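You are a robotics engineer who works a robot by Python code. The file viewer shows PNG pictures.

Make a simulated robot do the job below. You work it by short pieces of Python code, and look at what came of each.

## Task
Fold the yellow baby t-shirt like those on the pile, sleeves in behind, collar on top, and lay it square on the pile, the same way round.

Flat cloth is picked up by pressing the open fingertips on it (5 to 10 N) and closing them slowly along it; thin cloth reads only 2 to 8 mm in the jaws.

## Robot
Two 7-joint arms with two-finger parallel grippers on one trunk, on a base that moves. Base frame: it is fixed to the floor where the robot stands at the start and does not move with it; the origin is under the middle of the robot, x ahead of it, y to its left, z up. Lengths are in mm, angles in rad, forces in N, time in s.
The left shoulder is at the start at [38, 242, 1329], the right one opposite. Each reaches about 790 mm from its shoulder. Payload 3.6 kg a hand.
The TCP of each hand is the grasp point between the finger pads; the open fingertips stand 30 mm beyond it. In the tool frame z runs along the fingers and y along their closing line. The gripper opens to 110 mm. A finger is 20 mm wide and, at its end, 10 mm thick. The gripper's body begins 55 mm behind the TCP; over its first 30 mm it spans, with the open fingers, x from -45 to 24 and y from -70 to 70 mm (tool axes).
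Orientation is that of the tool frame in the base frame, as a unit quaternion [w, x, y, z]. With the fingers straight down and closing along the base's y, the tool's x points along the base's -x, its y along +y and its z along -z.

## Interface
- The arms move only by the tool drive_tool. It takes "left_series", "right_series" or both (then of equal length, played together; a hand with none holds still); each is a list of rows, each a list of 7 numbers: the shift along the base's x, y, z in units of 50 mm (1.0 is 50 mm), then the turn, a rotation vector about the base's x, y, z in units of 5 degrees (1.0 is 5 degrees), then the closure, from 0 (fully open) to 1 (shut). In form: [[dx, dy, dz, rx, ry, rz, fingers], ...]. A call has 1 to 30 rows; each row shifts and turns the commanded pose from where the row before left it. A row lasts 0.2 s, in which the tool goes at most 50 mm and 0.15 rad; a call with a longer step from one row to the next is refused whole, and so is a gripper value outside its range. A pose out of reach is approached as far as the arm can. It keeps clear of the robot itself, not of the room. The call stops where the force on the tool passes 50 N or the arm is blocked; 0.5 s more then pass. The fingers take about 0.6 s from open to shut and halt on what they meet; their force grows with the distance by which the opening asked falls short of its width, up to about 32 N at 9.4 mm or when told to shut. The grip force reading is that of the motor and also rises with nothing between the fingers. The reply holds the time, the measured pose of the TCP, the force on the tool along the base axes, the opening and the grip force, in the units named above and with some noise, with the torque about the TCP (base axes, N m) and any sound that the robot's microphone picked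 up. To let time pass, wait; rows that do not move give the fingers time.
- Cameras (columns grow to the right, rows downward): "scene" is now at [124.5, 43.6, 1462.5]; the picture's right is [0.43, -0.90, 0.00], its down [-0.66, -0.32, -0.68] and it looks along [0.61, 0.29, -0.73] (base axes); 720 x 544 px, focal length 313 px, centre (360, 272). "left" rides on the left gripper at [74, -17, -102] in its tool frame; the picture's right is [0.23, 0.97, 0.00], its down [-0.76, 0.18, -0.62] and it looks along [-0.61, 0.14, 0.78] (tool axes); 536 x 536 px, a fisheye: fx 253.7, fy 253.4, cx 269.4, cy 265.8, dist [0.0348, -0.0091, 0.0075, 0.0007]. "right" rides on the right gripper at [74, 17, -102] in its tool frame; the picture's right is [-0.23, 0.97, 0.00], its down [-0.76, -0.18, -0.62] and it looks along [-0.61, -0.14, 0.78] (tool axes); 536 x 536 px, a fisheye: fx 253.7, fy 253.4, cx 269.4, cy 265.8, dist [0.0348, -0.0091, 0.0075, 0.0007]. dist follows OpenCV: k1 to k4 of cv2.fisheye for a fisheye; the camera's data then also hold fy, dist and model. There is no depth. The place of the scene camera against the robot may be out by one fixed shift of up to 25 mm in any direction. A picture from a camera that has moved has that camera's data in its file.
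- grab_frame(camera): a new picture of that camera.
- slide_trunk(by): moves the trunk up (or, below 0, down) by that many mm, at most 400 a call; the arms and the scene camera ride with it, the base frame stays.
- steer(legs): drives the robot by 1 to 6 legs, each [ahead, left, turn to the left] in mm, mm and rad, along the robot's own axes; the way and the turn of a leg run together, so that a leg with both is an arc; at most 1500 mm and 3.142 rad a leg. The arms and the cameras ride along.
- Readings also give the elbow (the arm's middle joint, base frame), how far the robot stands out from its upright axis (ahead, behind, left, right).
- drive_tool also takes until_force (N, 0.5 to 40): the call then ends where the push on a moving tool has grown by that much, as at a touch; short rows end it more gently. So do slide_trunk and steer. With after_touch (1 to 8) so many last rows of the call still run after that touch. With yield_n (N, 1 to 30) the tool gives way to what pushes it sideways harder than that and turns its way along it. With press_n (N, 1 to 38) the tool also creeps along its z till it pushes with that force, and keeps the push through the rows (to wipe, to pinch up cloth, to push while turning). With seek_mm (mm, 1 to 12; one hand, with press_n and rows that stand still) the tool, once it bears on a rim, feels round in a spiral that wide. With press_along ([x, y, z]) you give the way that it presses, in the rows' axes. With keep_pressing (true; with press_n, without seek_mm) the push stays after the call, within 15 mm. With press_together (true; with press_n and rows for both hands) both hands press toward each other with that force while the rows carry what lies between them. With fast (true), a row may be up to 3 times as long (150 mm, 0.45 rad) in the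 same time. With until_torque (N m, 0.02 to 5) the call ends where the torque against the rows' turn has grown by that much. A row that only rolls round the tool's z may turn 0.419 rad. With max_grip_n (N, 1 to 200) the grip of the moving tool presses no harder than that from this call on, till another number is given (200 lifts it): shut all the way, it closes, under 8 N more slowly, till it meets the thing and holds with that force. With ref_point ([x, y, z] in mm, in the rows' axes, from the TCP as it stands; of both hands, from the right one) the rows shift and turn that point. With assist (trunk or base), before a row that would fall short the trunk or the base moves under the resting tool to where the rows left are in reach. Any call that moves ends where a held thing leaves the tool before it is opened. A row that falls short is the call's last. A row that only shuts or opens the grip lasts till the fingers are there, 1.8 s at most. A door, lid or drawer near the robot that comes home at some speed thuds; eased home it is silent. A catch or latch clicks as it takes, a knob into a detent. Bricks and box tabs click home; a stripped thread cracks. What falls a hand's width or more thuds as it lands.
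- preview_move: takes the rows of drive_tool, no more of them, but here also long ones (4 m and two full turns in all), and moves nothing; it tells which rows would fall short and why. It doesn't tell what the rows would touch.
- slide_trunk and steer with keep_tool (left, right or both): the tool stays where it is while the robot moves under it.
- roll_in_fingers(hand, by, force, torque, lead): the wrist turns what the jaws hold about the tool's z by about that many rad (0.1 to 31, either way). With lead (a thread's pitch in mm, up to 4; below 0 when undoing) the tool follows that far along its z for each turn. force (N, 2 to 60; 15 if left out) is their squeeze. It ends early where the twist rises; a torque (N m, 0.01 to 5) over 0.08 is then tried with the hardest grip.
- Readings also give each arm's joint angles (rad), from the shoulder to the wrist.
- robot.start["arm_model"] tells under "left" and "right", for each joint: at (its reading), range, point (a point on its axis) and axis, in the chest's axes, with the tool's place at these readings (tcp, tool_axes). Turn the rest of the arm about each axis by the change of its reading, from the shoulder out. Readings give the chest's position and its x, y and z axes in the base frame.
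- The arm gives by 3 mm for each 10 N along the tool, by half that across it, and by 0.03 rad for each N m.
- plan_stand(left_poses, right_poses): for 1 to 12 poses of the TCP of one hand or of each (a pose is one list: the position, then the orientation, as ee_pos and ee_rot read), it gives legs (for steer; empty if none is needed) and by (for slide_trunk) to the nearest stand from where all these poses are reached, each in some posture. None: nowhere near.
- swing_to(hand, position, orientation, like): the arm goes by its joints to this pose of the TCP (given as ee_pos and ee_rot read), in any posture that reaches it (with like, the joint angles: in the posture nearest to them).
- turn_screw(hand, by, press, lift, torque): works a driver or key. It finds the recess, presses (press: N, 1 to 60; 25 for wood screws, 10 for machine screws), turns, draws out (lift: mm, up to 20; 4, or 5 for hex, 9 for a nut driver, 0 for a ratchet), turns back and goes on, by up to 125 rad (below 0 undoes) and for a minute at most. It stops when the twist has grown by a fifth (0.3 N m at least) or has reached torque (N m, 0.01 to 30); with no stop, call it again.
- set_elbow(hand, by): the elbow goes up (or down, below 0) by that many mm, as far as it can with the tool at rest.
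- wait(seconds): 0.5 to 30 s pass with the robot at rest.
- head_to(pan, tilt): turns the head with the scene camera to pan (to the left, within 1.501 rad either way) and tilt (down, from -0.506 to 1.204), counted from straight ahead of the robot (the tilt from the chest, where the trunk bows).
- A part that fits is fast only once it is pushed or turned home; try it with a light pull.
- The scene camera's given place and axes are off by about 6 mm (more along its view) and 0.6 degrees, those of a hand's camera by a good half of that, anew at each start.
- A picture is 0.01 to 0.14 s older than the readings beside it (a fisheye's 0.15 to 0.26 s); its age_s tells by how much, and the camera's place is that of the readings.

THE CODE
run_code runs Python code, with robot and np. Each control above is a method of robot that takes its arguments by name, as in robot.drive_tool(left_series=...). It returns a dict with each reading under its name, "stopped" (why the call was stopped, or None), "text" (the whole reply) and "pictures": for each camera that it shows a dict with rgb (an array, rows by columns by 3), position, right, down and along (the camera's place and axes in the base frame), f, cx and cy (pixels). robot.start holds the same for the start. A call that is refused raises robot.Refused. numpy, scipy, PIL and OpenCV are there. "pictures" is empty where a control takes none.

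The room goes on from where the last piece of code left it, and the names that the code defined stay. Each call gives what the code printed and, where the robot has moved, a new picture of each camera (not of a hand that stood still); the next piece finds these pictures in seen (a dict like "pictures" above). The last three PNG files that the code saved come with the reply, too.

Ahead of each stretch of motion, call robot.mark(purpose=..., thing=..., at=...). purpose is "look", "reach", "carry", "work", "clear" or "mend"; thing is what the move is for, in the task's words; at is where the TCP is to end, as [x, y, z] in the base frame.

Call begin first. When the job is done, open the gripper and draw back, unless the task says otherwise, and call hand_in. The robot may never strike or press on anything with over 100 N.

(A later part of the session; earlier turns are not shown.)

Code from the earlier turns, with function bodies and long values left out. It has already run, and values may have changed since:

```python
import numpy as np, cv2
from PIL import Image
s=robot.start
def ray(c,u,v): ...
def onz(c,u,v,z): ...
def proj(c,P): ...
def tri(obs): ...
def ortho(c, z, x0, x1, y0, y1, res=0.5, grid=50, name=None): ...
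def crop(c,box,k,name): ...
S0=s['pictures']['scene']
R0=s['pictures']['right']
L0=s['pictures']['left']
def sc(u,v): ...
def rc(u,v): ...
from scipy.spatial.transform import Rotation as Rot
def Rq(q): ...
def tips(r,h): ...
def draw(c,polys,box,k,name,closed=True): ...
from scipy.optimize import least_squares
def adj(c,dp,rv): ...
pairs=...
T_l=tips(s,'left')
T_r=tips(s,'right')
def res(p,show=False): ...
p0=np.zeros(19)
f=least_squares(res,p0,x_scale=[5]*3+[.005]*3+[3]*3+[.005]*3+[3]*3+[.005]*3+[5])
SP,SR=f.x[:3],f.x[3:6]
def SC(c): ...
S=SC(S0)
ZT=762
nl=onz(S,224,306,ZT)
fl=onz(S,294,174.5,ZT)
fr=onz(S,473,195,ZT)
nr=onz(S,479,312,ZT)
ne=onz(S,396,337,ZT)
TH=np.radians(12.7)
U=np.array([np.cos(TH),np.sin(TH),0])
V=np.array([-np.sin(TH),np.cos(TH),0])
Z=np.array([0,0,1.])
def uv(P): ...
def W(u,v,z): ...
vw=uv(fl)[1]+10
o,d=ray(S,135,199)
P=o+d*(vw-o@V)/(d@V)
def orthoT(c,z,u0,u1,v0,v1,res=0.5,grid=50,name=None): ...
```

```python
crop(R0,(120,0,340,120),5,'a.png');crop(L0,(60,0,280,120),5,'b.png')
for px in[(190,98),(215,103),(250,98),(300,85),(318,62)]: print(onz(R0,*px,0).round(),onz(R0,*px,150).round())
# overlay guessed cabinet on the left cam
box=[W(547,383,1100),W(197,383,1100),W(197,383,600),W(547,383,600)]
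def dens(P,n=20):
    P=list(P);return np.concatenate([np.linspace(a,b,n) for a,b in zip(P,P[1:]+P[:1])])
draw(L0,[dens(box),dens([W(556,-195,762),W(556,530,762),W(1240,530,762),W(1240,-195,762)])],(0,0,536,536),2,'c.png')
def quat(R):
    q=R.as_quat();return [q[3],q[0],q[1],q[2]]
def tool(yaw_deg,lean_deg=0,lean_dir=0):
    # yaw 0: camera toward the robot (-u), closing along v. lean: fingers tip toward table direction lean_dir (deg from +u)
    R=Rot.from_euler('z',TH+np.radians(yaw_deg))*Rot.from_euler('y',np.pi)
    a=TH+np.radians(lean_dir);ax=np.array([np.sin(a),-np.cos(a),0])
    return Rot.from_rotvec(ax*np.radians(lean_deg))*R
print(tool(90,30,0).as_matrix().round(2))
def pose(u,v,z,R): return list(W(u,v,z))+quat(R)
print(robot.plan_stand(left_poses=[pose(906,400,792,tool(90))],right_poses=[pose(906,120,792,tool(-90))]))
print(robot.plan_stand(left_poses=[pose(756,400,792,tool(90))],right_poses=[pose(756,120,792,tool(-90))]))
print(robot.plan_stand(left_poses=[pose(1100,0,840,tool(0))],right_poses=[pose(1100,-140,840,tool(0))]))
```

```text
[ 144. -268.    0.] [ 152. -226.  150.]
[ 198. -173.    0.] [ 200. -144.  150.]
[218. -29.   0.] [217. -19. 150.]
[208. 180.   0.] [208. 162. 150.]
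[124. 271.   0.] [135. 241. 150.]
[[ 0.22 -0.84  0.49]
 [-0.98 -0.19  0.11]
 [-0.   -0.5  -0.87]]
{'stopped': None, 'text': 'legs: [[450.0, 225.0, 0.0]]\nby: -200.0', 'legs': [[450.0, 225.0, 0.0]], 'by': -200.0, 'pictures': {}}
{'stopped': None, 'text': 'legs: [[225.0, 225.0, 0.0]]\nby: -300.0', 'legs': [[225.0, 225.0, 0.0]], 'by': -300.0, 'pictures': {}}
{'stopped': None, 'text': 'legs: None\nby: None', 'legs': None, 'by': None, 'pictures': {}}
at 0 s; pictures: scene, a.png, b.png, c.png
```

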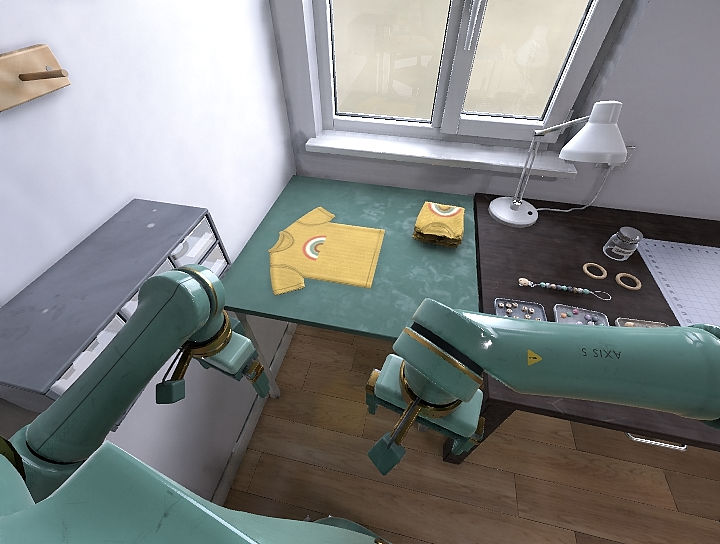

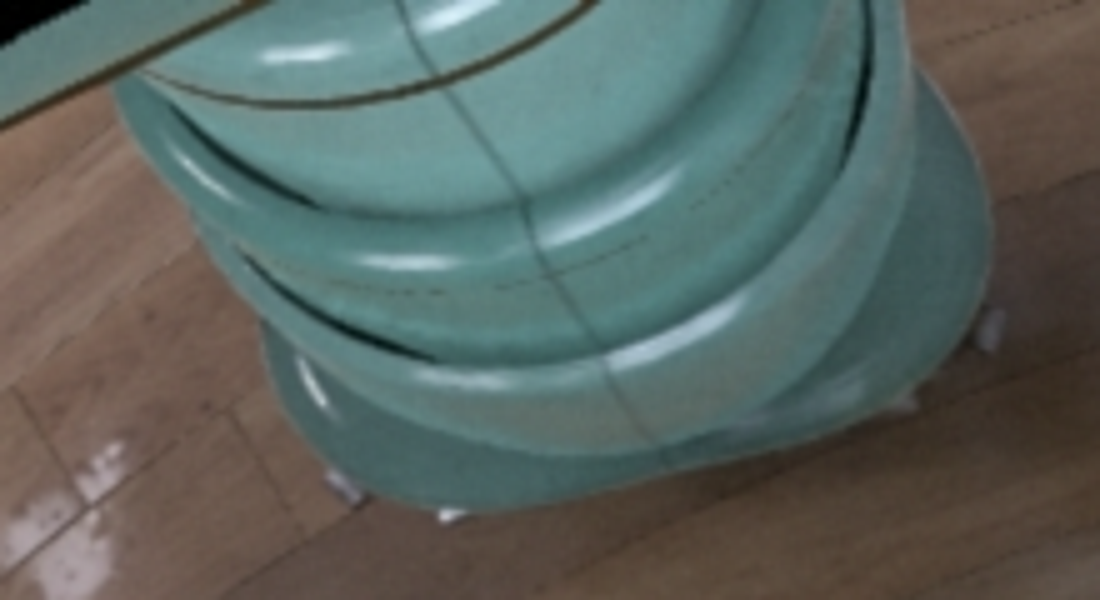

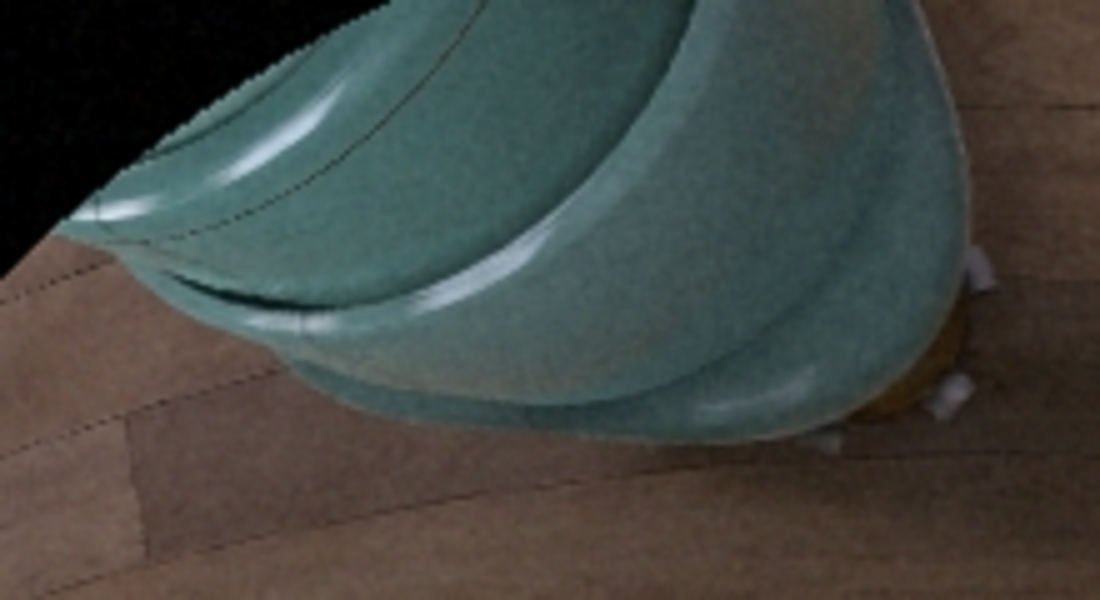

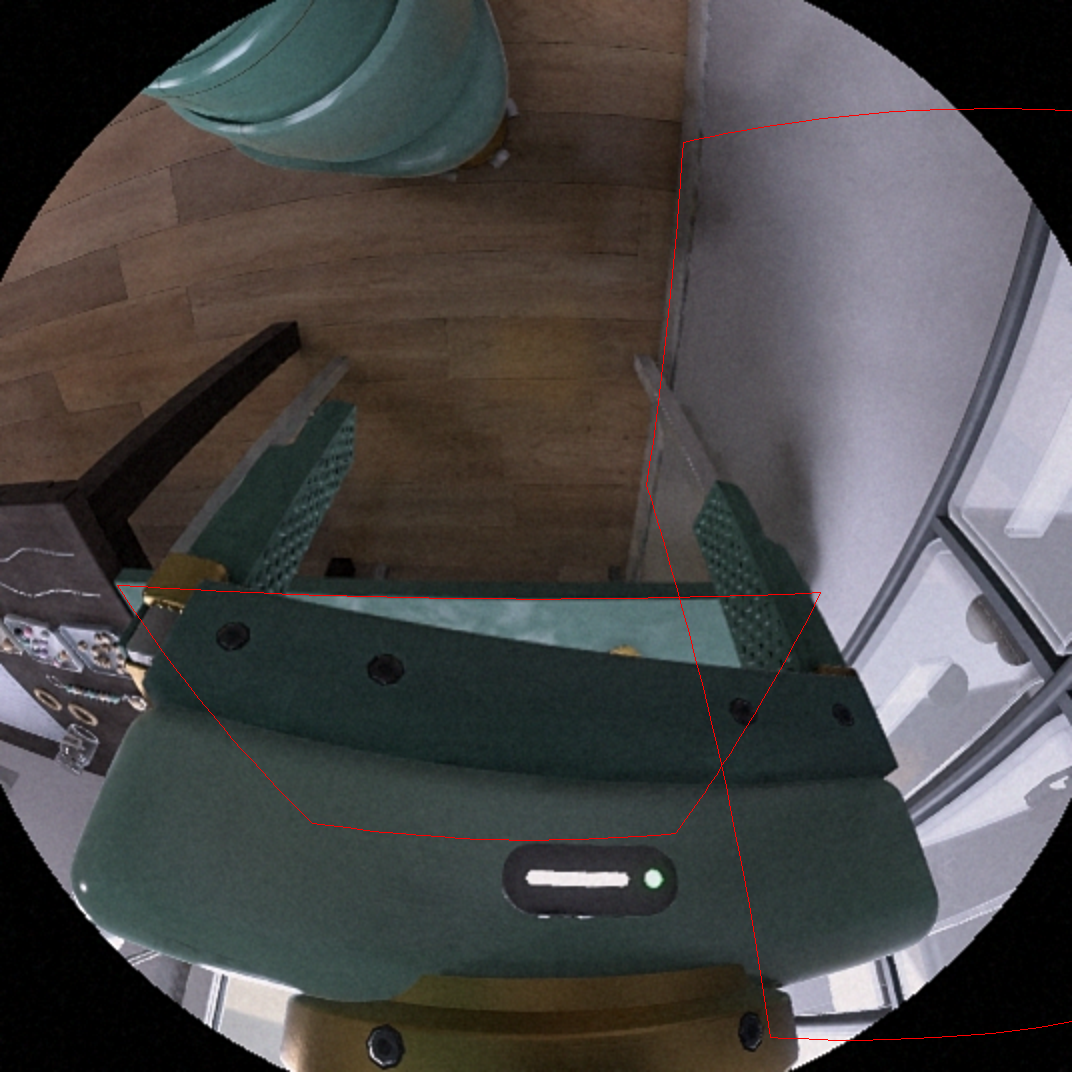

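```python
def ony(c,u,v,y):
    o,d=ray(c,u,v); return o+d*(y-o[1])/d[1]
for px in[(305,318),(105,242),(97,210)]: print(ony(L0,60+px[0]/5,px[1]/5,1).round())
for px in[(660,448),(605,362),(550,272),(525,205),(437,83),(397,0)]: print(ony(R0,120+px[0]/5,px[1]/5,1).round())
print(tri([(L0,60+305/5,318/5),(R0,120+607/5,368/5)]),tri([(L0,60+105/5,242/5),(R0,120+550/5,272/5)]))
def onv(c,u,v,vv):
    o,d=ray(c,u,v); return uv(o+d*(vv-o@V)/(d@V))
for px in[(522,105),(468,258),(425,328)]: print('cab bottom',onv(L0,*px,383).round())
for px in[(207,208),(230,262),(168,256)]: print('cab',onv(S,*px,383).round())
AM=s['arm_model']
def fk(h,q):
    m=AM[h];R=np.eye(3);t=np.zeros(3);pts=[];axs=[]
    for i in range(7):
        p=np.array(m['point'][i]);a=np.array(m['axis'][i]);a=a/np.linalg.norm(a)
        pts.append(R@p+t);axs.append(R@a)
        Ri=Rot.from_rotvec(a*(q[i]-m['at'][i])).as_matrix()
        t=t+R@(p-Ri@p);R=R@Ri
    return R@np.array(m['tcp'])+t,R@np.array(m['tool_axes']).T,np.array(pts),np.array(axs)
for h in['left','right']:
    p,R,pts,axs=fk(h,s[h+'_joint angles'])
    C=np.array(s['chest axes']).T;c0=np.array(s['chest position'])
    print(h,(C@p+c0).round(),(C@R).round(2),(pts@C.T+c0).round())
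    print(np.linalg.norm(np.diff(pts,axis=0),axis=1).round(),np.linalg.norm(p-pts[5]))
```

```text
[150.   1. 536.]
[128.   1. 670.]
[118.   1. 675.]
[191.   1. 260.]
[152.   1. 515.]
[128.   1. 646.]
[107.   1. 665.]
[ 96.   1. 785.]
[ 81.   1. 809.]
(array([153.58800535,   2.46008124, 537.28988942]), [array([0. , 1.7]), array([-0.6, -1.6])]) (array([130.55256085,   3.32481741, 672.38226722]), [array([0.1, 1.3]), array([-0.5, -1.3])])
cab bottom [223. 383. 963.]
cab bottom [314. 383. 964.]
cab bottom [383. 383. 962.]
cab [ 543.  383. 1105.]
cab [542. 383. 965.]
cab [ 421.  383. 1098.]
left [252. 327. 962.] [[-1.    0.01  0.01]
 [ 0.01  1.    0.  ]
 [-0.01  0.   -1.  ]] [[  38.  174. 1329.]
 [  38.  242. 1329.]
 [  13.  284. 1249.]
 [ -16.  385. 1056.]
 [  79.  374. 1071.]
 [ 250.  326. 1152.]
 [ 251.  326. 1097.]]
[ 68.  94. 220.  97. 196.  55.] 190.00281576809653
right [ 284.   29. 1019.] [[-1.   -0.    0.01]
 [-0.    1.    0.01]
 [-0.01  0.01 -1.  ]] [[  38. -174. 1329.]
 [  38. -242. 1329.]
 [ 127. -254. 1303.]
 [ 338. -255. 1238.]
 [ 338. -159. 1223.]
 [ 283.   28. 1209.]
 [ 283.   28. 1154.]]
[ 68.  94. 220.  97. 196.  55.] 190.00471047125995
at 0 s; pictures: none, as the robot has not moved
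```

```python
print('table leg R',uv(onz(R0,272.5,183.5,0)).round(),uv(onz(L0,171,178,0)).round(),uv(onz(S,140+848/3,290+421/3,0)).round())
print('table leg L',uv(onz(R0,404,138,0)).round(),uv(onz(L0,321,178,0)).round(),uv(onz(S,140+403/3,290+323/3,0)).round())
print('desk leg',uv(onz(R0,243.5,176,0)).round(),uv(onz(R0,250,186,0)).round(),uv(onz(L0,148,161,0)).round(),uv(onz(L0,150,173,0)).round(),uv(onz(S,140+910/3,290+511/3,0)).round())
def chest(u,v,hd_deg,z,pitch=0.05):
    a=TH+np.radians(hd_deg);R=Rot.from_euler('z',a)
    return W(u,v,z)+R.apply([17,0,0]),(R*Rot.from_euler('y',pitch)).as_matrix()
def chest_now(r): return np.array(r['chest position']),np.array(r['chest axes']).T
def ik(h,ch,P,R,q0,w=0.0,qref=None,iters=60):
    c0,C=ch;Pc=C.T@(np.array(P)-c0);Rc=C.T@R.as_matrix();q=np.array(q0,float)
    rg=np.array(AM[h]['range'])
    for i in range(iters):
        p,Rm,pts,axs=fk(h,q)
        e=np.r_[(Pc-p)/300,Rot.from_matrix(Rc@Rm.T).as_rotvec()]
        if np.linalg.norm(e)<1e-4:break
        J=np.r_[np.cross(axs,p-pts).T/300,axs.T]
        dq=J.T@np.linalg.solve(J@J.T+1e-3*np.eye(6),e)
        dq*=min(1,0.4/np.abs(dq).max())
        q=np.clip(q+dq,rg[:,0]+0.03,rg[:,1]-0.03)
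    return q,np.linalg.norm(e)
def armpts(h,ch,q):
    c0,C=ch;p,R,pts,axs=fk(h,q);return uv(np.r_[pts,[p]]@C.T+c0)
def boxd(P,lo,hi): return np.linalg.norm(np.maximum(0,np.maximum(np.array(lo)-P,P-np.array(hi))),axis=-1)
def clear(h,ch,q):
    A=armpts(h,ch,q);P=np.concatenate([np.linspace(A[i],A[i+1],8) for i in range(1,6)])
    return boxd(P,[190,383,960],[547,540,1105]).min(),(535-P[:,1]).min()
def sols(h,ch,P,R,n=40,seed=0):
    rs=np.random.RandomState(seed);rg=np.array(AM[h]['range']);out=[]
    for i in range(n):
        q,e=ik(h,ch,P,R,rs.uniform(rg[:,0],rg[:,1])*0.7)
        if e<2e-3: out.append(q)
    return out
np.set_printoptions(precision=2,suppress=True,linewidth=170)
ch=chest(345,55,0,1230)
for h,P,R in[('left',W(756,400,792),tool(-90)),('right',W(756,120,792),tool(90))]:
    Q=sols(h,ch,P,R,60)
    Q.sort(key=lambda q:(q[5]>0,q[2]))
    for q in Q: print(h,q,armpts(h,ch,q)[3].round(),np.round(clear(h,ch,q)))
```

```text
table leg R [ 596. -161.    0.] [ 590. -176.    0.] [ 596. -166.    0.]
table leg L [621. 496.   0.] [603. 492.   0.] [594. 510.   0.]
desk leg [ 504. -263.    0.] [ 561. -260.    0.] [ 499. -273.    0.] [ 557. -275.    0.] [ 500. -257.    0.]
left [ 1.14  0.98 -1.72  1.6   1.59 -1.23 -0.51] [ 554.  540. 1135.] [28. -5.]
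left [ 0.77  0.96 -1.19  1.6   1.52 -1.49 -0.52] [ 522.  536. 1085.] [ 0. -1.]
left [ 0.75  0.95 -1.16  1.6   1.52 -1.5  -0.52] [ 521.  536. 1082.] [ 0. -1.]
left [ 0.73  0.95 -1.13  1.6   1.51 -1.51 -0.52] [ 519.  535. 1080.] [0. 0.]
left [ 0.56  0.88 -0.87  1.6   1.47 -1.66 -0.53] [ 504.  524. 1051.] [ 0. 11.]
left [ 0.52  0.86 -0.81  1.6   1.46 -1.7  -0.53] [ 500.  520. 1044.] [ 0. 15.]
left [ 0.42  0.78 -0.62  1.6   1.42 -1.82 -0.55] [ 489.  504. 1021.] [ 0. 31.]
left [ 0.41  0.77 -0.6   1.6   1.41 -1.83 -0.55] [ 487.  502. 1018.] [ 0. 33.]
left [ 0.31  0.62 -0.35  1.6   1.33 -2.01 -0.6 ] [475. 469. 985.] [ 0. 66.]
left [ 0.27  0.49 -0.19  1.6   1.26 -2.13 -0.65] [470. 439. 964.] [ 0. 96.]
left [ 0.25  0.4  -0.09  1.6   1.2  -2.2  -0.7 ] [468. 415. 953.] [  0. 117.]
left [ 0.25  0.39 -0.08  1.6   1.19 -2.21 -0.7 ] [468. 414. 952.] [  0. 118.]
left [ 0.25  0.37 -0.05  1.6   1.17 -2.23 -0.72] [468. 407. 949.] [  0. 123.]
left [ 0.28  0.09  0.23  1.6   0.9  -2.33 -0.95] [479. 332. 934.] [ 44. 135.]
left [ 0.29  0.05  0.28  1.6   0.84 -2.33 -1.  ] [482. 319. 933.] [ 52. 135.]
left [ 0.33 -0.06  0.4   1.6   0.68 -2.31 -1.14] [493. 289. 936.] [ 73. 135.]
left [ 0.34 -0.1   0.45  1.6   0.61 -2.29 -1.2 ] [497. 277. 939.] [ 82. 135.]
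left [ 0.38 -0.16  0.52  1.6   0.51 -2.26 -1.29] [505. 261. 943.] [ 95. 135.]
left [ 1.62  0.81 -2.46  1.6  -1.81  0.79  2.17] [ 610.  510. 1207.] [109.  25.]
left [ 1.22  0.97 -1.83  1.6  -2.17  1.17  1.99] [ 561.  539. 1145.] [41. -4.]
left [ 0.54  0.87 -0.84  1.6  -2.7   1.68  1.59] [ 502.  522. 1047.] [ 0. 13.]
left [ 0.45  0.8  -0.67  1.6  -2.83  1.79  1.48] [ 491.  508. 1026.] [ 0. 27.]
left [ 0.44  0.8  -0.66  1.6  -2.83  1.79  1.48] [ 491.  508. 1026.] [ 0. 27.]
left [ 0.44  0.8  -0.66  1.6  -2.83  1.79  1.48] [ 491.  508. 1026.] [ 0. 27.]
left [ 0.44  0.8  -0.66  1.6  -2.83  1.79  1.48] [ 491.  508. 1026.] [ 0. 27.]
left [ 0.44  0.8  -0.66  1.6  -2.83  1.79  1.48] [ 491.  508. 1026.] [ 0. 27.]
left [ 0.26  0.43 -0.12  1.6   2.83  2.18  0.93] [469. 424. 957.] [  0. 111.]
left [ 0.26  0.43 -0.12  1.6   2.83  2.18  0.93] [469. 424. 957.] [  0. 111.]
left [ 0.26  0.43 -0.12  1.6   2.83  2.18  0.93] [469. 424. 957.] [  0. 111.]
left [ 0.32 -0.04  0.38  1.6   2.15  2.32  0.32] [491. 294. 936.] [ 70. 135.]
left [ 0.35 -0.11  0.46  1.6   2.07  2.29  0.26] [498. 275. 939.] [ 84. 135.]
left [ 0.48 -0.3   0.73  1.6   1.9   2.15  0.12] [528. 223. 962.] [122. 135.]
left [ 0.48 -0.3   0.73  1.6   1.89  2.14  0.12] [528. 223. 962.] [122. 135.]
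left [ 1.61 -0.29  2.44  1.6   1.41  0.82  0.01] [ 686.  226. 1203.] [151. 135.]
left [ 1.66 -0.22  2.54  1.6   1.36  0.71  0.04] [ 690.  244. 1217.] [151. 135.]
left [ 1.66 -0.22  2.54  1.6   1.36  0.71  0.04] [ 690.  244. 1217.] [151. 135.]
right [ 1.48 -0.27 -2.36  1.09  2.1  -0.99 -0.  ] [ 672.  -85. 1168.] [336. 415.]
right [ 0.79 -0.13 -1.15  1.09  1.22 -1.88  0.07] [ 597. -120. 1011.] [336. 415.]
right [ 0.78 -0.14 -1.13  1.09  1.2  -1.9   0.07] [ 594. -118. 1009.] [336. 415.]
right [ 0.77 -0.14 -1.12  1.09  1.19 -1.9   0.07] [ 593. -118. 1009.] [336. 415.]
right [ 0.74 -0.16 -1.06  1.09  1.15 -1.93  0.05] [ 586. -113. 1003.] [336. 415.]
right [ 0.72 -0.17 -1.03  1.09  1.12 -1.94  0.04] [ 583. -111. 1001.] [336. 415.]
right [ 0.65 -0.21 -0.9   1.09  1.01 -2.   -0.02] [567. -99. 992.] [336. 415.]
right [ 0.52 -0.34 -0.62  1.09  0.71 -2.05 -0.18] [534. -66. 984.] [336. 415.]
right [ 0.52 -0.35 -0.61  1.09  0.69 -2.05 -0.19] [533. -64. 984.] [336. 415.]
right [ 0.5  -0.37 -0.57  1.09  0.65 -2.05 -0.22] [529. -59. 984.] [336. 415.]
right [ 0.5  -0.37 -0.57  1.09  0.65 -2.05 -0.22] [529. -59. 984.] [336. 415.]
right [ 0.5  -0.37 -0.57  1.09  0.65 -2.05 -0.22] [529. -59. 984.] [336. 415.]
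right [ 1.56 -0.35 -2.54  1.09 -1.29  0.85  2.59] [ 667.  -64. 1187.] [336. 415.]
right [ 0.99 -0.08 -1.5   1.09 -2.69  1.67  2.27] [ 633. -133. 1050.] [336. 415.]
right [ 0.92 -0.09 -1.38  1.09 -2.83  1.74  2.19] [ 622. -131. 1036.] [336. 415.]
right [ 0.92 -0.09 -1.38  1.09 -2.83  1.74  2.19] [ 622. -131. 1036.] [336. 415.]
right [ 0.92 -0.09 -1.38  1.09 -2.83  1.74  2.19] [ 622. -131. 1036.] [336. 415.]
right [ 0.92 -0.09 -1.38  1.09 -2.83  1.74  2.19] [ 622. -131. 1036.] [336. 415.]
right [ 0.92 -0.09 -1.38  1.09 -2.83  1.74  2.19] [ 622. -131. 1036.] [336. 415.]
right [ 0.58 -0.27 -0.76  1.09  2.65  2.03  1.69] [550. -83. 986.] [336. 415.]
right [ 0.5  -0.37 -0.57  1.09  2.41  2.05  1.55] [529. -59. 984.] [336. 415.]
right [ 0.5  -0.37 -0.57  1.09  2.41  2.05  1.55] [529. -59. 984.] [336. 415.]
right [ 0.5  -0.37 -0.57  1.09  2.41  2.05  1.55] [529. -59. 984.] [336. 415.]
at 0 s; pictures: none, as the robot has not moved
```

```python
def family(h,ch,P,R,q0,steps=40,d=0.1):
    q,e=ik(h,ch,P,R,q0)
    if e>2e-3: return []
    out=[q];rg=np.array(AM[h]['range'])
    for sg in(1,-1):
        qq=q.copy();nprev=None;lst=[]
        for i in range(steps):
            p,Rm,pts,axs=fk(h,qq);J=np.r_[np.cross(axs,p-pts).T/300,axs.T]
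            n=np.linalg.svd(J)[2][-1]
            if nprev is None: n=n*np.sign(n[2])*sg
            elif n@nprev<0:n=-n
            nprev=n;q2,e=ik(h,ch,P,R,qq+n*d,iters=10)
            if e>2e-3 or np.linalg.norm(q2-qq)<d*0.3:break
            qq=q2;lst.append(qq)
        out=out+lst if sg>0 else lst[::-1]+out
    return out
for (u,v,hd,z) in[(345,50,0,1330),(345,50,0,1370),(345,50,-10,1370),(345,50,10,1330)]:
  ch=chest(u,v,hd,z)
  for lean in(0,30):
    F=family('left',ch,W(756,400,792),tool(-90,lean,90),[1.2,0.6,-1.8,1.3,1.6,-1.2,-0.5],d=0.2,steps=20)
    qr,e=ik('right',ch,W(756,120,792),tool(90,lean,90),[1.2,0,-1.8,1.1,1.8,-1.2,0])
    print((u,v,hd,z),lean,'right',qr,round(e,3))
    for q in F[::3]: print('   ',q,armpts('left',ch,q)[3].round(),np.round(clear('left',ch,q)))
```

```text
(345, 50, 0, 1330) 0 right [ 0.95 -0.35 -1.91  0.44  1.66 -1.16 -0.29] 0.0
    [ 1.36  0.61 -2.53  1.24  1.89 -0.53 -0.8 ] [ 632.  455. 1238.] [145.  80.]
    [ 1.17  0.74 -2.11  1.24  1.66 -0.78 -0.72] [ 597.  484. 1209.] [105.  51.]
    [ 0.92  0.8  -1.65  1.24  1.51 -1.02 -0.71] [ 562.  496. 1174.] [60. 39.]
    [ 0.66  0.77 -1.19  1.24  1.37 -1.24 -0.75] [ 529.  490. 1137.] [15. 45.]
    [ 0.43  0.65 -0.73  1.24  1.21 -1.46 -0.82] [ 498.  466. 1096.] [ 0. 69.]
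    [ 0.29  0.44 -0.29  1.24  1.   -1.67 -0.96] [ 477.  417. 1059.] [  0. 114.]
    [ 0.27  0.19  0.1   1.24  0.72 -1.79 -1.17] [ 476.  353. 1037.] [ 15. 135.]
    [ 0.33 -0.04  0.45  1.24  0.4  -1.79 -1.43] [ 494.  290. 1037.] [ 68. 135.]
    [ 0.46 -0.22  0.8   1.24  0.07 -1.69 -1.7 ] [ 524.  243. 1054.] [112. 135.]
(345, 50, 0, 1330) 30 right [ 0.88  0.01 -1.68  0.85  1.67 -0.73 -0.67] 0.0
    [ 1.3   0.38 -2.54  1.2   1.56 -1.09 -0.04] [ 655.  392. 1213.] [144. 143.]
    [ 1.16  0.51 -2.2   1.2   1.41 -1.3  -0.06] [ 629.  423. 1188.] [114. 112.]
    [ 0.93  0.59 -1.75  1.2   1.23 -1.53 -0.13] [ 591.  442. 1151.] [63. 93.]
    [ 0.68  0.58 -1.28  1.2   1.03 -1.71 -0.24] [ 552.  439. 1112.] [ 8. 96.]
    [ 0.47  0.48 -0.84  1.2   0.78 -1.82 -0.41] [ 516.  415. 1075.] [  0. 120.]
    [ 0.33  0.3  -0.45  1.2   0.47 -1.84 -0.63] [ 489.  372. 1046.] [ 11. 163.]
    [ 0.27  0.09 -0.1   1.2   0.13 -1.76 -0.9 ] [ 477.  318. 1032.] [ 65. 203.]
    [ 0.28 -0.11  0.22  1.2  -0.21 -1.6  -1.15] [ 480.  263. 1033.] [112. 203.]
    [ 0.36 -0.3   0.55  1.2  -0.55 -1.4  -1.39] [ 497.  214. 1048.] [150. 203.]
(345, 50, 0, 1370) 0 right [ 0.86 -0.28 -1.83  0.46  1.49 -1.13 -0.27] 0.342
    [ 1.22  0.53 -2.5   1.04  2.04 -0.5  -0.97] [ 628.  435. 1239.] [143.  98.]
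    [ 1.06  0.65 -2.09  1.04  1.74 -0.71 -0.85] [ 598.  459. 1217.] [110.  76.]
    [ 0.85  0.7  -1.63  1.04  1.52 -0.94 -0.84] [ 565.  470. 1188.] [71. 65.]
    [ 0.62  0.67 -1.16  1.04  1.33 -1.15 -0.87] [ 533.  463. 1156.] [29. 72.]
    [ 0.43  0.55 -0.69  1.04  1.12 -1.35 -0.96] [ 506.  439. 1122.] [ 0. 94.]
    [ 0.33  0.36 -0.25  1.04  0.87 -1.51 -1.11] [ 489.  394. 1093.] [  0. 130.]
    [ 0.31  0.14  0.16  1.04  0.56 -1.58 -1.31] [ 490.  340. 1079.] [ 29. 135.]
    [ 0.39 -0.06  0.54  1.04  0.24 -1.57 -1.56] [ 508.  289. 1083.] [ 74. 135.]
    [ 0.52 -0.2   0.92  1.04 -0.09 -1.47 -1.8 ] [ 537.  252. 1100.] [113. 135.]
(345, 50, 0, 1370) 30 right [ 0.78 -0.16 -1.55  0.45  1.82 -0.73 -1.06] 0.0
    [ 1.17  0.31 -2.54  0.98  1.6  -1.01 -0.15] [ 643.  370. 1215.] [142. 165.]
    [ 1.05  0.41 -2.2   0.98  1.41 -1.2  -0.16] [ 621.  395. 1196.] [114. 140.]
    [ 0.86  0.49 -1.73  0.98  1.17 -1.4  -0.23] [ 588.  412. 1166.] [ 71. 123.]
    [ 0.65  0.47 -1.27  0.98  0.92 -1.55 -0.34] [ 553.  409. 1135.] [ 26. 126.]
    [ 0.47  0.38 -0.82  0.98  0.63 -1.63 -0.51] [ 522.  387. 1106.] [  0. 148.]
    [ 0.36  0.22 -0.41  0.98  0.31 -1.62 -0.72] [ 501.  350. 1085.] [ 33. 185.]
    [ 0.32  0.04 -0.03  0.98 -0.04 -1.54 -0.95] [ 493.  304. 1077.] [ 78. 203.]
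    [ 0.35 -0.13  0.33  0.98 -0.4  -1.39 -1.17] [ 498.  259. 1080.] [118. 203.]
    [ 0.43 -0.29  0.7   0.98 -0.74 -1.2  -1.36] [ 516.  221. 1095.] [152. 203.]
(345, 50, -10, 1370) 0 right [ 0.83 -0.28 -1.8   0.46  1.39 -1.21 -0.3 ] 0.658
    [ 1.22  0.74 -2.54  1.23  1.79 -0.37 -0.75] [ 667.  441. 1254.] [174.  94.]
    [ 1.06  0.86 -2.17  1.23  1.6  -0.57 -0.69] [ 637.  468. 1237.] [146.  67.]
    [ 0.8   0.92 -1.7   1.23  1.47 -0.79 -0.7 ] [ 602.  485. 1212.] [108.  50.]
    [ 0.52  0.9  -1.23  1.23  1.35 -0.99 -0.75] [ 567.  488. 1183.] [67. 47.]
    [ 0.28  0.8  -0.75  1.23  1.22 -1.2  -0.82] [ 531.  475. 1148.] [22. 60.]
    [ 0.13  0.6  -0.31  1.23  1.05 -1.41 -0.95] [ 499.  440. 1110.] [ 0. 95.]
    [ 0.1   0.34  0.1   1.23  0.81 -1.58 -1.14] [ 484.  380. 1078.] [  0. 135.]
    [ 0.17  0.1   0.48  1.23  0.53 -1.65 -1.39] [ 493.  313. 1065.] [ 49. 135.]
    [ 0.31 -0.09  0.83  1.23  0.22 -1.61 -1.66] [ 521.  257. 1073.] [ 99. 135.]
(345, 50, -10, 1370) 30 right [ 0.73 -0.22 -1.55  0.46  1.73 -0.82 -1.03] 0.245
    [ 1.17  0.53 -2.51  1.18  1.46 -1.    0.05] [ 684.  380. 1227.] [176. 155.]
    [ 0.97  0.67 -2.06  1.18  1.29 -1.25 -0.01] [ 650.  418. 1201.] [137. 117.]
    [ 0.73  0.72 -1.59  1.18  1.12 -1.44 -0.1 ] [ 611.  435. 1171.] [ 90. 100.]
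    [ 0.48  0.68 -1.12  1.18  0.93 -1.59 -0.22] [ 571.  433. 1138.] [ 40. 102.]
    [ 0.28  0.55 -0.67  1.18  0.69 -1.68 -0.4 ] [ 531.  411. 1105.] [  0. 124.]
    [ 0.17  0.35 -0.27  1.18  0.4  -1.69 -0.64] [ 501.  368. 1079.] [ 15. 167.]
    [ 0.14  0.13  0.08  1.18  0.07 -1.61 -0.91] [ 488.  314. 1064.] [ 69. 203.]
    [ 0.2  -0.08  0.42  1.18 -0.26 -1.46 -1.17] [ 492.  257. 1065.] [116. 203.]
(345, 50, 10, 1330) 0 right [ 1.05 -0.05 -1.96  0.88  1.6  -1.13  0.04] 0.0
    [ 1.31  0.38 -2.47  1.02  2.1  -0.67 -1.  ] [ 594.  440. 1218.] [110.  93.]
    [ 1.16  0.49 -2.07  1.02  1.79 -0.89 -0.88] [ 565.  461. 1191.] [74. 74.]
    [ 0.96  0.54 -1.62  1.02  1.55 -1.12 -0.85] [ 534.  467. 1156.] [31. 68.]
    [ 0.75  0.51 -1.16  1.02  1.33 -1.34 -0.88] [ 507.  455. 1119.] [ 0. 80.]
    [ 0.57  0.39 -0.7   1.02  1.09 -1.53 -0.97] [ 486.  423. 1084.] [  0. 107.]
    [ 0.47  0.2  -0.27  1.02  0.8  -1.67 -1.13] [ 479.  375. 1061.] [  0. 135.]
    [ 0.46 -0.    0.13  1.02  0.47 -1.7  -1.33] [ 486.  323. 1054.] [ 42. 135.]
    [ 0.52 -0.19  0.5   1.02  0.12 -1.64 -1.57] [ 506.  279. 1065.] [ 83. 135.]
    [ 0.64 -0.33  0.88  1.02 -0.23 -1.52 -1.79] [ 533.  249. 1087.] [115. 135.]
(345, 50, 10, 1330) 30 right [ 0.92  0.25 -1.76  1.11  1.51 -0.59 -0.39] 0.0
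    [ 1.26  0.16 -2.54  0.96  1.69 -1.1  -0.25] [ 612.  375. 1198.] [110. 160.]
    [ 1.14  0.27 -2.17  0.96  1.46 -1.31 -0.25] [ 589.  400. 1173.] [ 78. 135.]
    [ 0.95  0.34 -1.72  0.96  1.2  -1.52 -0.31] [ 557.  412. 1138.] [ 31. 123.]
    [ 0.75  0.33 -1.27  0.96  0.92 -1.67 -0.42] [ 526.  403. 1103.] [  0. 132.]
    [ 0.58  0.24 -0.84  0.96  0.61 -1.73 -0.59] [ 501.  375. 1074.] [  8. 160.]
    [ 0.47  0.09 -0.44  0.96  0.26 -1.71 -0.8 ] [ 486.  335. 1055.] [ 48. 200.]
    [ 0.42 -0.08 -0.08  0.96 -0.11 -1.6  -1.03] [ 483.  291. 1051.] [ 90. 203.]
    [ 0.44 -0.26  0.27  0.96 -0.48 -1.44 -1.23] [ 491.  249. 1059.] [126. 203.]
at 0 s; pictures: none, as the robot has not moved
```

```python
print(robot.preview_move(left_series=[[2,-1,0,0,0,0,0]]))
from scipy.spatial.transform import Slerp
def track(h,ch,q,way,n=6,show=True):
    c0,C=ch;p,Rm,_,_=fk(h,q);P0=C@p+c0;R0_=Rot.from_matrix(C@Rm)
    for P,R in way:
        sl=Slerp([0,1],Rot.concatenate([R0_,R]));worst=0;cl=[1e9,1e9]
        for t in np.linspace(0,1,n+1)[1:]:
            q,e=ik(h,ch,P0+(P-P0)*t,sl(t),q);worst=max(worst,e);cl=np.minimum(cl,clear(h,ch,q))
        if show: print('  ',h,uv(P).round(),q,'err %.3f'%worst,'elb',armpts(h,ch,q)[3].round(),'clr',np.round(cl))
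        P0,R0_=P,R
    return q
for z in(1330,1250):
    ch=chest(345,50,0,z);print(z)
    ql,e=ik('left',ch,W(710,280,920),tool(-90,20,90),[1.3,0.2,-2.2,1.6,1.5,-1.3,0]);print(ql,e)
    track('left',ch,ql,[(W(756,390,790),tool(-90,25,90)),(W(756,330,900),tool(-90,15,90)),(W(700,200,1040),tool(-90,0,90)),(W(610,130,1070),tool(-90,20,180)),(W(720,130,920),tool(-90,25,180)),(W(830,130,790),tool(-90,25,180))])
    qr,e=ik('right',ch,W(720,70,920),tool(-90,20,90),s['right_joint angles']);print(qr,e)
    track('right',ch,qr,[(W(756,120,790),tool(-90,15,90)),(W(756,60,900),tool(-90,15,90)),(W(700,-70,1040),tool(-90,0,90)),(W(610,-140,1070),tool(-90,20,180)),(W(720,-140,920),tool(-90,25,180)),(W(830,-140,790),tool(-90,25,180))])
```

```text
{'stopped': None, 'text': 'every row is in reach', 'every row is in reach': '', 'pictures': {}}
1330
[ 1.55  0.52 -2.29  1.85  1.63 -1.45  0.34] 4.9157439099632194e-05
   left [756. 390. 790.] [ 1.22  0.5  -2.29  1.22  1.46 -1.16 -0.11] err 0.000 elb [ 635.  422. 1200.] clr [126. 101.]
   left [756. 330. 900.] [ 1.49  0.65 -2.24  1.66  1.59 -1.28 -0.01] err 0.000 elb [ 640.  461. 1278.] clr [137.  74.]
   left [ 700.  200. 1040.] [ 1.77  0.63 -2.09  2.12  1.82 -1.34  0.29] err 0.000 elb [ 647.  456. 1354.] clr [184.  69.]
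   left [ 610.  130. 1070.] [ 1.78  0.42 -2.02  2.12  2.26 -1.37  0.34] err 0.000 elb [ 675.  396. 1364.] clr [239.  88.]
   left [720. 130. 920.] [ 1.39  0.25 -2.03  1.33  2.29 -1.46 -0.16] err 0.000 elb [ 679.  344. 1245.] clr [180. 143.]
   left [830. 130. 790.] [ 1.04 -0.18 -2.35  0.12  2.83 -1.61 -0.8 ] err 0.244 elb [ 624.  214. 1146.] clr [163. 208.]
[ 0.78  0.29 -1.26  1.63 -2.68  1.54 -0.85] 2.05152595649315e-07
   right [756. 120. 790.] [ 0.73 -0.13 -1.24  0.75 -2.63  1.18 -1.07] err 0.000 elb [ 582. -124. 1098.] clr [366. 450.]
   right [756.  60. 900.] [ 0.84  0.23 -1.28  1.43 -2.66  1.54 -0.94] err 0.000 elb [ 608. -236. 1117.] clr [373. 460.]
   right [ 700.  -70. 1040.] [ 1.15  0.62 -1.38  2.08 -2.65  2.06 -0.86] err 0.000 elb [ 625. -349. 1210.] clr [424. 526.]
   right [ 610. -140. 1070.] [ 1.1   0.87 -1.29  2.26 -2.33  2.19 -0.96] err 0.000 elb [ 579. -412. 1226.] clr [493. 617.]
   right [ 720. -140.  920.] [ 1.01  0.59 -1.42  1.47 -2.36  1.96 -1.34] err 0.000 elb [ 609. -341. 1175.] clr [543. 675.]
   right [ 830. -140.  790.] [ 1.12  0.12 -2.05  0.46 -1.53  1.48 -1.71] err 0.151 elb [ 650. -202. 1168.] clr [579. 673.]
1250
[ 1.76  0.58 -2.27  2.02  1.81 -1.56  0.36] 1.3420789776276968e-06
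   left [756. 390. 790.] [ 1.43  0.63 -2.3   1.54  1.52 -1.33 -0.  ] err 0.000 elb [ 637.  459. 1180.] clr [98. 74.]
   left [756. 330. 900.] [ 1.69  0.73 -2.23  1.84  1.74 -1.44  0.03] err 0.000 elb [ 630.  482. 1249.] clr [108.  53.]
   left [ 700.  200. 1040.] [ 1.97  0.67 -2.04  2.17  2.08 -1.44  0.27] err 0.000 elb [ 631.  464. 1327.] clr [154.  52.]
   left [ 610.  130. 1070.] [ 1.99  0.45 -1.95  2.16  2.53 -1.45  0.33] err 0.000 elb [ 659.  403. 1344.] clr [170.  81.]
   left [720. 130. 920.] [ 1.58  0.31 -2.03  1.52  2.43 -1.52 -0.06] err 0.000 elb [ 686.  361. 1224.] clr [140. 136.]
   left [830. 130. 790.] [ 1.24 -0.07 -2.13  0.46  2.63 -1.65 -0.61] err 0.081 elb [ 663.  246. 1119.] clr [123. 186.]
[ 0.92  0.32 -1.24  1.8  -2.64  1.72 -0.8 ] 2.823272186029524e-07
   right [756. 120. 790.] [ 0.82  0.02 -1.29  1.16 -2.68  1.44 -0.94] err 0.000 elb [ 605. -169. 1031.] clr [366. 450.]
   right [756.  60. 900.] [ 0.97  0.28 -1.27  1.62 -2.63  1.72 -0.89] err 0.000 elb [ 632. -250. 1070.] clr [373. 460.]
   right [ 700.  -70. 1040.] [ 1.32  0.61 -1.31  2.13 -2.52  2.21 -0.88] err 0.000 elb [ 643. -349. 1177.] clr [424. 526.]
   right [ 610. -140. 1070.] [ 1.27  0.86 -1.18  2.3  -2.19  2.36 -0.97] err 0.000 elb [ 596. -411. 1183.] clr [493. 617.]
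   right [ 720. -140.  920.] [ 1.14  0.66 -1.41  1.65 -2.32  2.12 -1.32] err 0.000 elb [ 618. -361. 1133.] clr [543. 675.]
   right [ 830. -140.  790.] [ 1.11  0.01 -1.46  0.19 -2.28  1.84 -1.97] err 0.003 elb [ 656. -165. 1100.] clr [558. 675.]
at 0 s; pictures: scene
```

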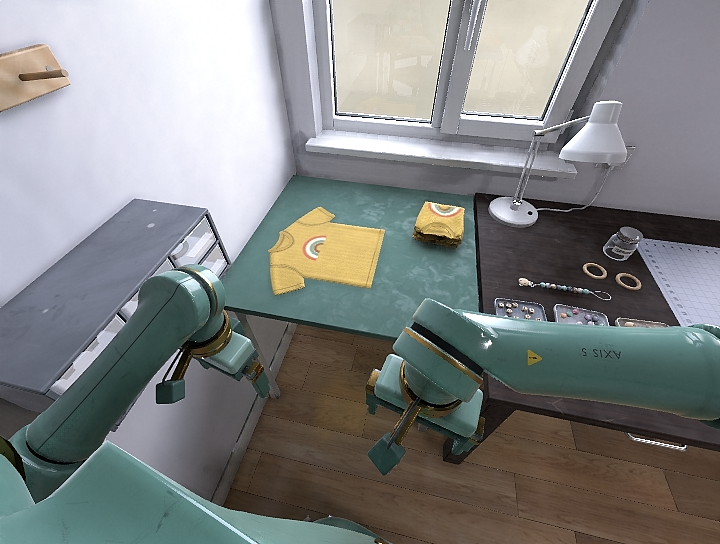

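```python
ch0=chest_now(s);q0=np.array(s['left_joint angles'])
for (x,y,z,lean) in[(390,190,940,20),(420,170,940,20),(400,150,960,10)]:
    Rt=Rot.from_euler('z',-TH)*tool(-90,lean,90)
    F=family('left',ch0,np.array([x,y,z]),Rt,[1.4,0.2,-2.3,1.6,1.5,-1.3,0],d=0.15,steps=6)
    for qt in F[:7:2]:
        cl=[clear('left',ch0,q0+(qt-q0)*t) for t in np.linspace(0,1,21)]
        print((x,y,z),qt,np.round(np.min(cl,0)),armpts('left',ch0,qt)[3].round())
qt=F[2]
for t in np.linspace(0,1,11):
    q=q0+(qt-q0)*t;A=armpts('left',ch0,q);print(round(t,1),'elb',A[3].round(),'wr',A[5].round(),'tcp',A[7].round(),np.round(clear('left',ch0,q)))
print(armpts('right',ch0,s['right_joint angles']).round())
```

```text
(390, 190, 940) [ 1.77  0.21 -2.53  1.77  1.83 -1.15  0.25] [ 47. 156.] [ 402.  208. 1351.]
(390, 190, 940) [ 1.67  0.33 -2.37  1.77  1.79 -1.34  0.3 ] [ 47. 156.] [ 403.  240. 1324.]
(390, 190, 940) [ 1.56  0.42 -2.2   1.77  1.75 -1.53  0.33] [ 47. 156.] [ 399.  267. 1293.]
(390, 190, 940) [ 1.43  0.49 -2.02  1.77  1.73 -1.72  0.36] [ 42. 156.] [ 390.  288. 1261.]
(420, 170, 940) [ 1.75  0.15 -2.51  1.62  1.94 -1.17  0.15] [ 47. 156.] [ 401.  188. 1345.]
(420, 170, 940) [ 1.65  0.26 -2.34  1.62  1.87 -1.35  0.21] [ 47. 156.] [ 403.  217. 1318.]
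(420, 170, 940) [ 1.54  0.34 -2.17  1.62  1.81 -1.54  0.25] [ 47. 156.] [ 401.  242. 1289.]
(420, 170, 940) [ 1.42  0.41 -1.99  1.62  1.77 -1.72  0.29] [ 47. 156.] [ 393.  261. 1257.]
(400, 150, 960) [ 1.85  0.2  -2.52  1.78  1.88 -0.96  0.13] [ 47. 156.] [ 399.  204. 1375.]
(400, 150, 960) [ 1.75  0.31 -2.37  1.78  1.82 -1.15  0.19] [ 47. 156.] [ 403.  235. 1347.]
(400, 150, 960) [ 1.63  0.4  -2.2   1.78  1.78 -1.33  0.23] [ 47. 156.] [ 402.  261. 1316.]
(400, 150, 960) [ 1.5   0.48 -2.02  1.78  1.75 -1.52  0.27] [ 43. 156.] [ 396.  281. 1282.]
0.0 elb [  69.  379. 1056.] wr [ 316.  263. 1152.] tcp [317. 264. 962.] [ 47. 156.]
0.1 elb [ 120.  357. 1045.] wr [ 338.  203. 1156.] tcp [337. 164. 970.] [ 58. 178.]
0.2 elb [ 171.  334. 1046.] wr [ 350.  141. 1167.] tcp [338.  77. 989.] [ 52. 201.]
0.3 elb [ 221.  312. 1057.] wr [ 350.   84. 1179.] tcp [ 324.    8. 1008.] [ 71. 223.]
0.4 elb [ 267.  292. 1078.] wr [ 341.   35. 1188.] tcp [ 301.  -41. 1019.] [ 91. 243.]
0.5 elb [ 308.  275. 1108.] wr [ 329.   -2. 1189.] tcp [ 279.  -67. 1018.] [108. 260.]
0.6 elb [ 343.  260. 1146.] wr [ 320.  -27. 1181.] tcp [ 267.  -73. 1004.] [130. 275.]
0.7 elb [ 371.  248. 1190.] wr [ 321.  -36. 1166.] tcp [274. -62. 984.] [159. 287.]
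0.8 elb [ 390.  240. 1239.] wr [ 337.  -30. 1150.] tcp [303. -35. 963.] [196. 295.]
0.9 elb [ 401.  236. 1292.] wr [ 370.   -9. 1141.] tcp [354.   6. 952.] [238. 298.]
1.0 elb [ 403.  235. 1347.] wr [ 416.   26. 1147.] tcp [423.  58. 960.] [278. 299.]
[[  -1. -178. 1329.]
 [ -16. -244. 1329.]
 [  68. -276. 1303.]
 [ 274. -323. 1238.]
 [ 295. -230. 1223.]
 [ 282.  -35. 1209.]
 [ 282.  -35. 1154.]
 [ 283.  -34. 1019.]]
at 0 s; pictures: none, as the robot has not moved
```

```python
from scipy.interpolate import PchipInterpolator
from scipy.spatial.transform import RotationSpline
last=s;GR={'left':0.0,'right':0.0}
def cur(h): return np.array(last[h+'_ee_pos'],float),Rq(last[h+'_ee_rot'])
def mkrows(ways,step=40,rstep=0.125,n=None,ease=True):
    # ways: {hand:[(P,R,g),...]} same number of waypoints
    data={};seg=None
    for h,w in ways.items():
        P0,R0_=cur(h);Ps=np.array([P0]+[x[0] for x in w]);Rs=[R0_]+[x[1] for x in w];gs=[GR[h]]+[x[2] for x in w]
        d=np.maximum(np.linalg.norm(np.diff(Ps,axis=0),axis=1)/step,[(b*a.inv()).magnitude()/rstep for a,b in zip(Rs,Rs[1:])])
        seg=d if seg is None else np.maximum(seg,d);data[h]=(Ps,Rs,gs)
    seg=np.maximum(seg,0.3);T=np.r_[0,np.cumsum(seg)]
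    N=n or int(np.ceil(T[-1]*(1.15 if ease else 1)))+(1 if ease else 0)
    while True:
        t=np.linspace(0,1,N+1)
        if ease and N>=4:
            v=np.ones(N);v[0]=v[-1]=0.45
            if N>=8: v[1]=v[-2]=0.85
            t=np.r_[0,np.cumsum(v)]/v.sum()
        t=np.clip(t*T[-1],0,T[-1]);out={};ok=True
        for h,(Ps,Rs,gs) in data.items():
            P=PchipInterpolator(T,Ps)(t);R=Slerp(T,Rot.concatenate(Rs))(t);g=np.interp(t,T,gs)
            dP=np.diff(P,axis=0);dR=(R[1:]*R[:-1].inv()).as_rotvec()
            if np.linalg.norm(dP,axis=1).max()>49 or np.linalg.norm(dR,axis=1).max()>0.148: ok=False
            out[h+'_series']=np.c_[dP/50,np.degrees(dR)/5,np.clip(g[1:],0,1)].tolist()
        if ok: return out
        N+=1
def rep(r):
    global last
    last=r
    print('t',r['time_s'],'stopped',r['stopped'])
    for h in('left','right'):
        if h+'_ee_pos' in r:
            print(' ',h,uv(np.array(r[h+'_ee_pos'])).round(1),'F',r[h+'_contact_force'],'open',r[h+'_opening'],'grip',r[h+'_grip_force'],'q',np.array(r[h+'_joint angles']),'elb',uv(np.array(r[h+'_elbow'])).round())
    print('  chest',uv(np.array(r['chest position'])).round(),'clr',np.round(clear('left',chest_now(r),r['left_joint angles'])))
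    return r
def go(ways,check=True,kw={},**k):
    rows=mkrows(ways,**k)
    if check:
        t=robot.preview_move(**rows)['text']
        if 'every row is in reach' not in t: print('NOT MOVED:',t);return None
    r=robot.drive_tool(**rows,**kw)
    for h,w in ways.items(): GR[h]=w[-1][2]
    return rep(r)
def g_of(w): return 1-w/110
RZ=Rot.from_euler('z',-TH)
robot.mark(purpose='reach',thing='yellow baby t-shirt',at=[380,-210,970])
r=go({'right':[(np.array([380,-210,970.]),RZ*tool(-90),g_of(55))]})
```

```text
t 3.9 stopped None
  left [317.5 263.8 961.2] F [0.0, 0.2, 0.0] open 110.2 grip 0.1 q [-0.25  0.47  0.11  2.34  1.63 -2.64  1.37] elb [  69.  380. 1055.]
  right [ 324.5 -288.8  971. ] F [0.1, 0.2, -0.2] open 54.1 grip 0.1 q [ 1.05  0.84 -1.43  1.96 -2.56  1.74 -0.98] elb [ 127. -496. 1209.]
  chest [  18.   -4. 1329.] clr [ 47. 155.]
at 4 s; pictures: scene, right
```

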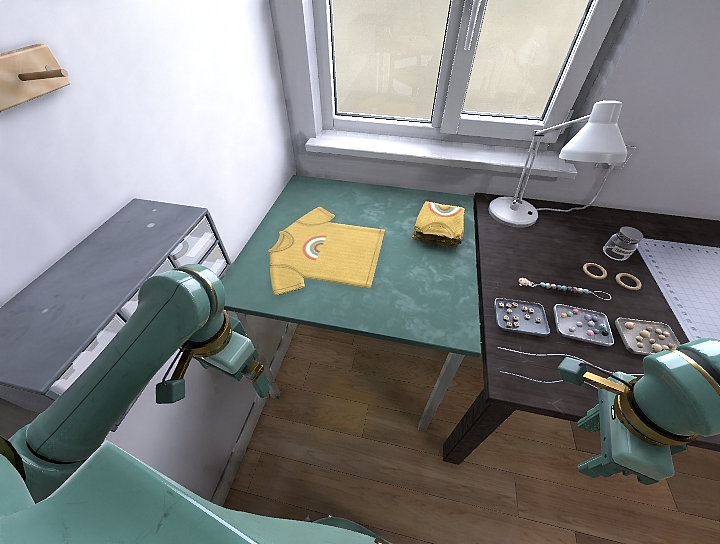

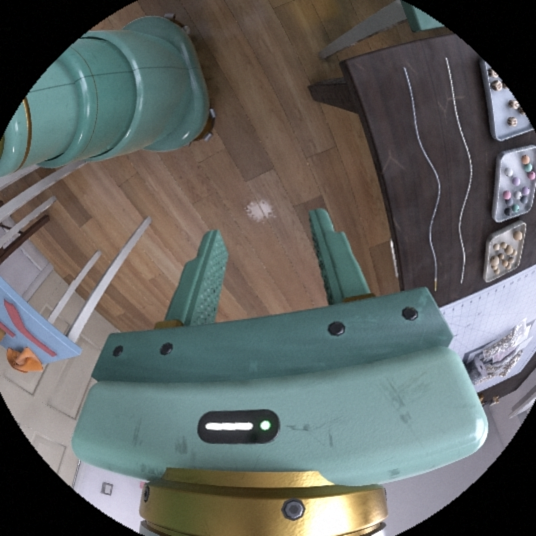

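```python
track('right',ch0,np.array(s['right_joint angles']),[(np.array([380,-210,970.]),RZ*tool(-90))],n=12)
R1=seen['right'];S1=SC(seen['scene'])
crop(R1,(0,0,460,200),3,'a.png')
print('dark corner',tri([(R1,342,62),(S1,489,397),(R0,140+328/4-.5,160+455/4-.5)]))
print('green corner',tri([(R1,403,2),(S1,481,351)]))
print(uv(onz(S1,423,431,0)),uv(onz(S1,443,460,0)),uv(onz(S1,459,464,0)),uv(onz(R1,321,57,0)),uv(onz(R1,308,87,0)),uv(onz(R1,314,100,0)))
ch0=chest_now(last);q0=np.array(last['left_joint angles'])
PL=np.array([410,200,950.]);RL=RZ*tool(-90,20,90)
F=family('left',ch0,PL,RL,[1.4,0.2,-2.3,1.6,1.5,-1.3,0],d=0.1,steps=8)
qt=min(F,key=lambda q:abs(q[2]+2.35));print(qt)
c0,C=ch0
for t in np.linspace(0,1,11):
    q=q0+(qt-q0)*t;A=armpts('left',ch0,q);print(round(t,1),'elb',A[3].round(),'tcp',(C@fk('left',q)[0]+c0).round(),np.round(clear('left',ch0,q)))
```

```text
right [ 325. -288.  970.] [ 1.03  0.84 -1.41  1.96 -2.58  1.76 -1.  ] err 0.000 elb [ 126. -494. 1205.] clr [441. 591.]
dark corner (array([ 489.5 , -110.88,  754.94]), [array([ 1.5, -3.1]), array([1.4, 0.5]), array([-0.5, -1.2])])
green corner (array([542.84, -61.49, 824.81]), [array([ 4.9, -1.5]), array([-0.2,  2.3])])
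[ 593.17 -168.1     0.  ] [ 500.54 -255.34    0.  ] [ 499.62 -318.59    0.  ] [ 597.69 -166.86    0.  ] [ 501.12 -259.6     0.  ] [ 501.53 -317.21    0.  ]
[ 1.68  0.37 -2.34  1.72  1.82 -1.38  0.22]
0.0 elb [  69.  380. 1056.] tcp [251. 327. 962.] [ 47. 155.]
0.1 elb [ 118.  359. 1046.] tcp [290. 241. 966.] [ 56. 176.]
0.2 elb [ 168.  338. 1046.] tcp [310. 163. 979.] [ 50. 197.]
0.3 elb [ 216.  319. 1056.] tcp [314.  99. 991.] [ 64. 216.]
0.4 elb [ 261.  301. 1076.] tcp [307.  52. 997.] [ 82. 234.]
0.5 elb [ 301.  285. 1104.] tcp [297.  26. 993.] [ 98. 250.]
0.6 elb [ 335.  272. 1138.] tcp [292.  22. 979.] [116. 263.]
0.7 elb [ 364.  262. 1179.] tcp [299.  39. 961.] [142. 273.]
0.8 elb [ 385.  255. 1225.] tcp [322.  76. 944.] [175. 280.]
0.9 elb [ 398.  252. 1274.] tcp [360. 130. 938.] [214. 283.]
1.0 elb [ 403.  252. 1326.] tcp [410. 200. 950.] [250. 283.]
at 4 s; pictures: a.png
```

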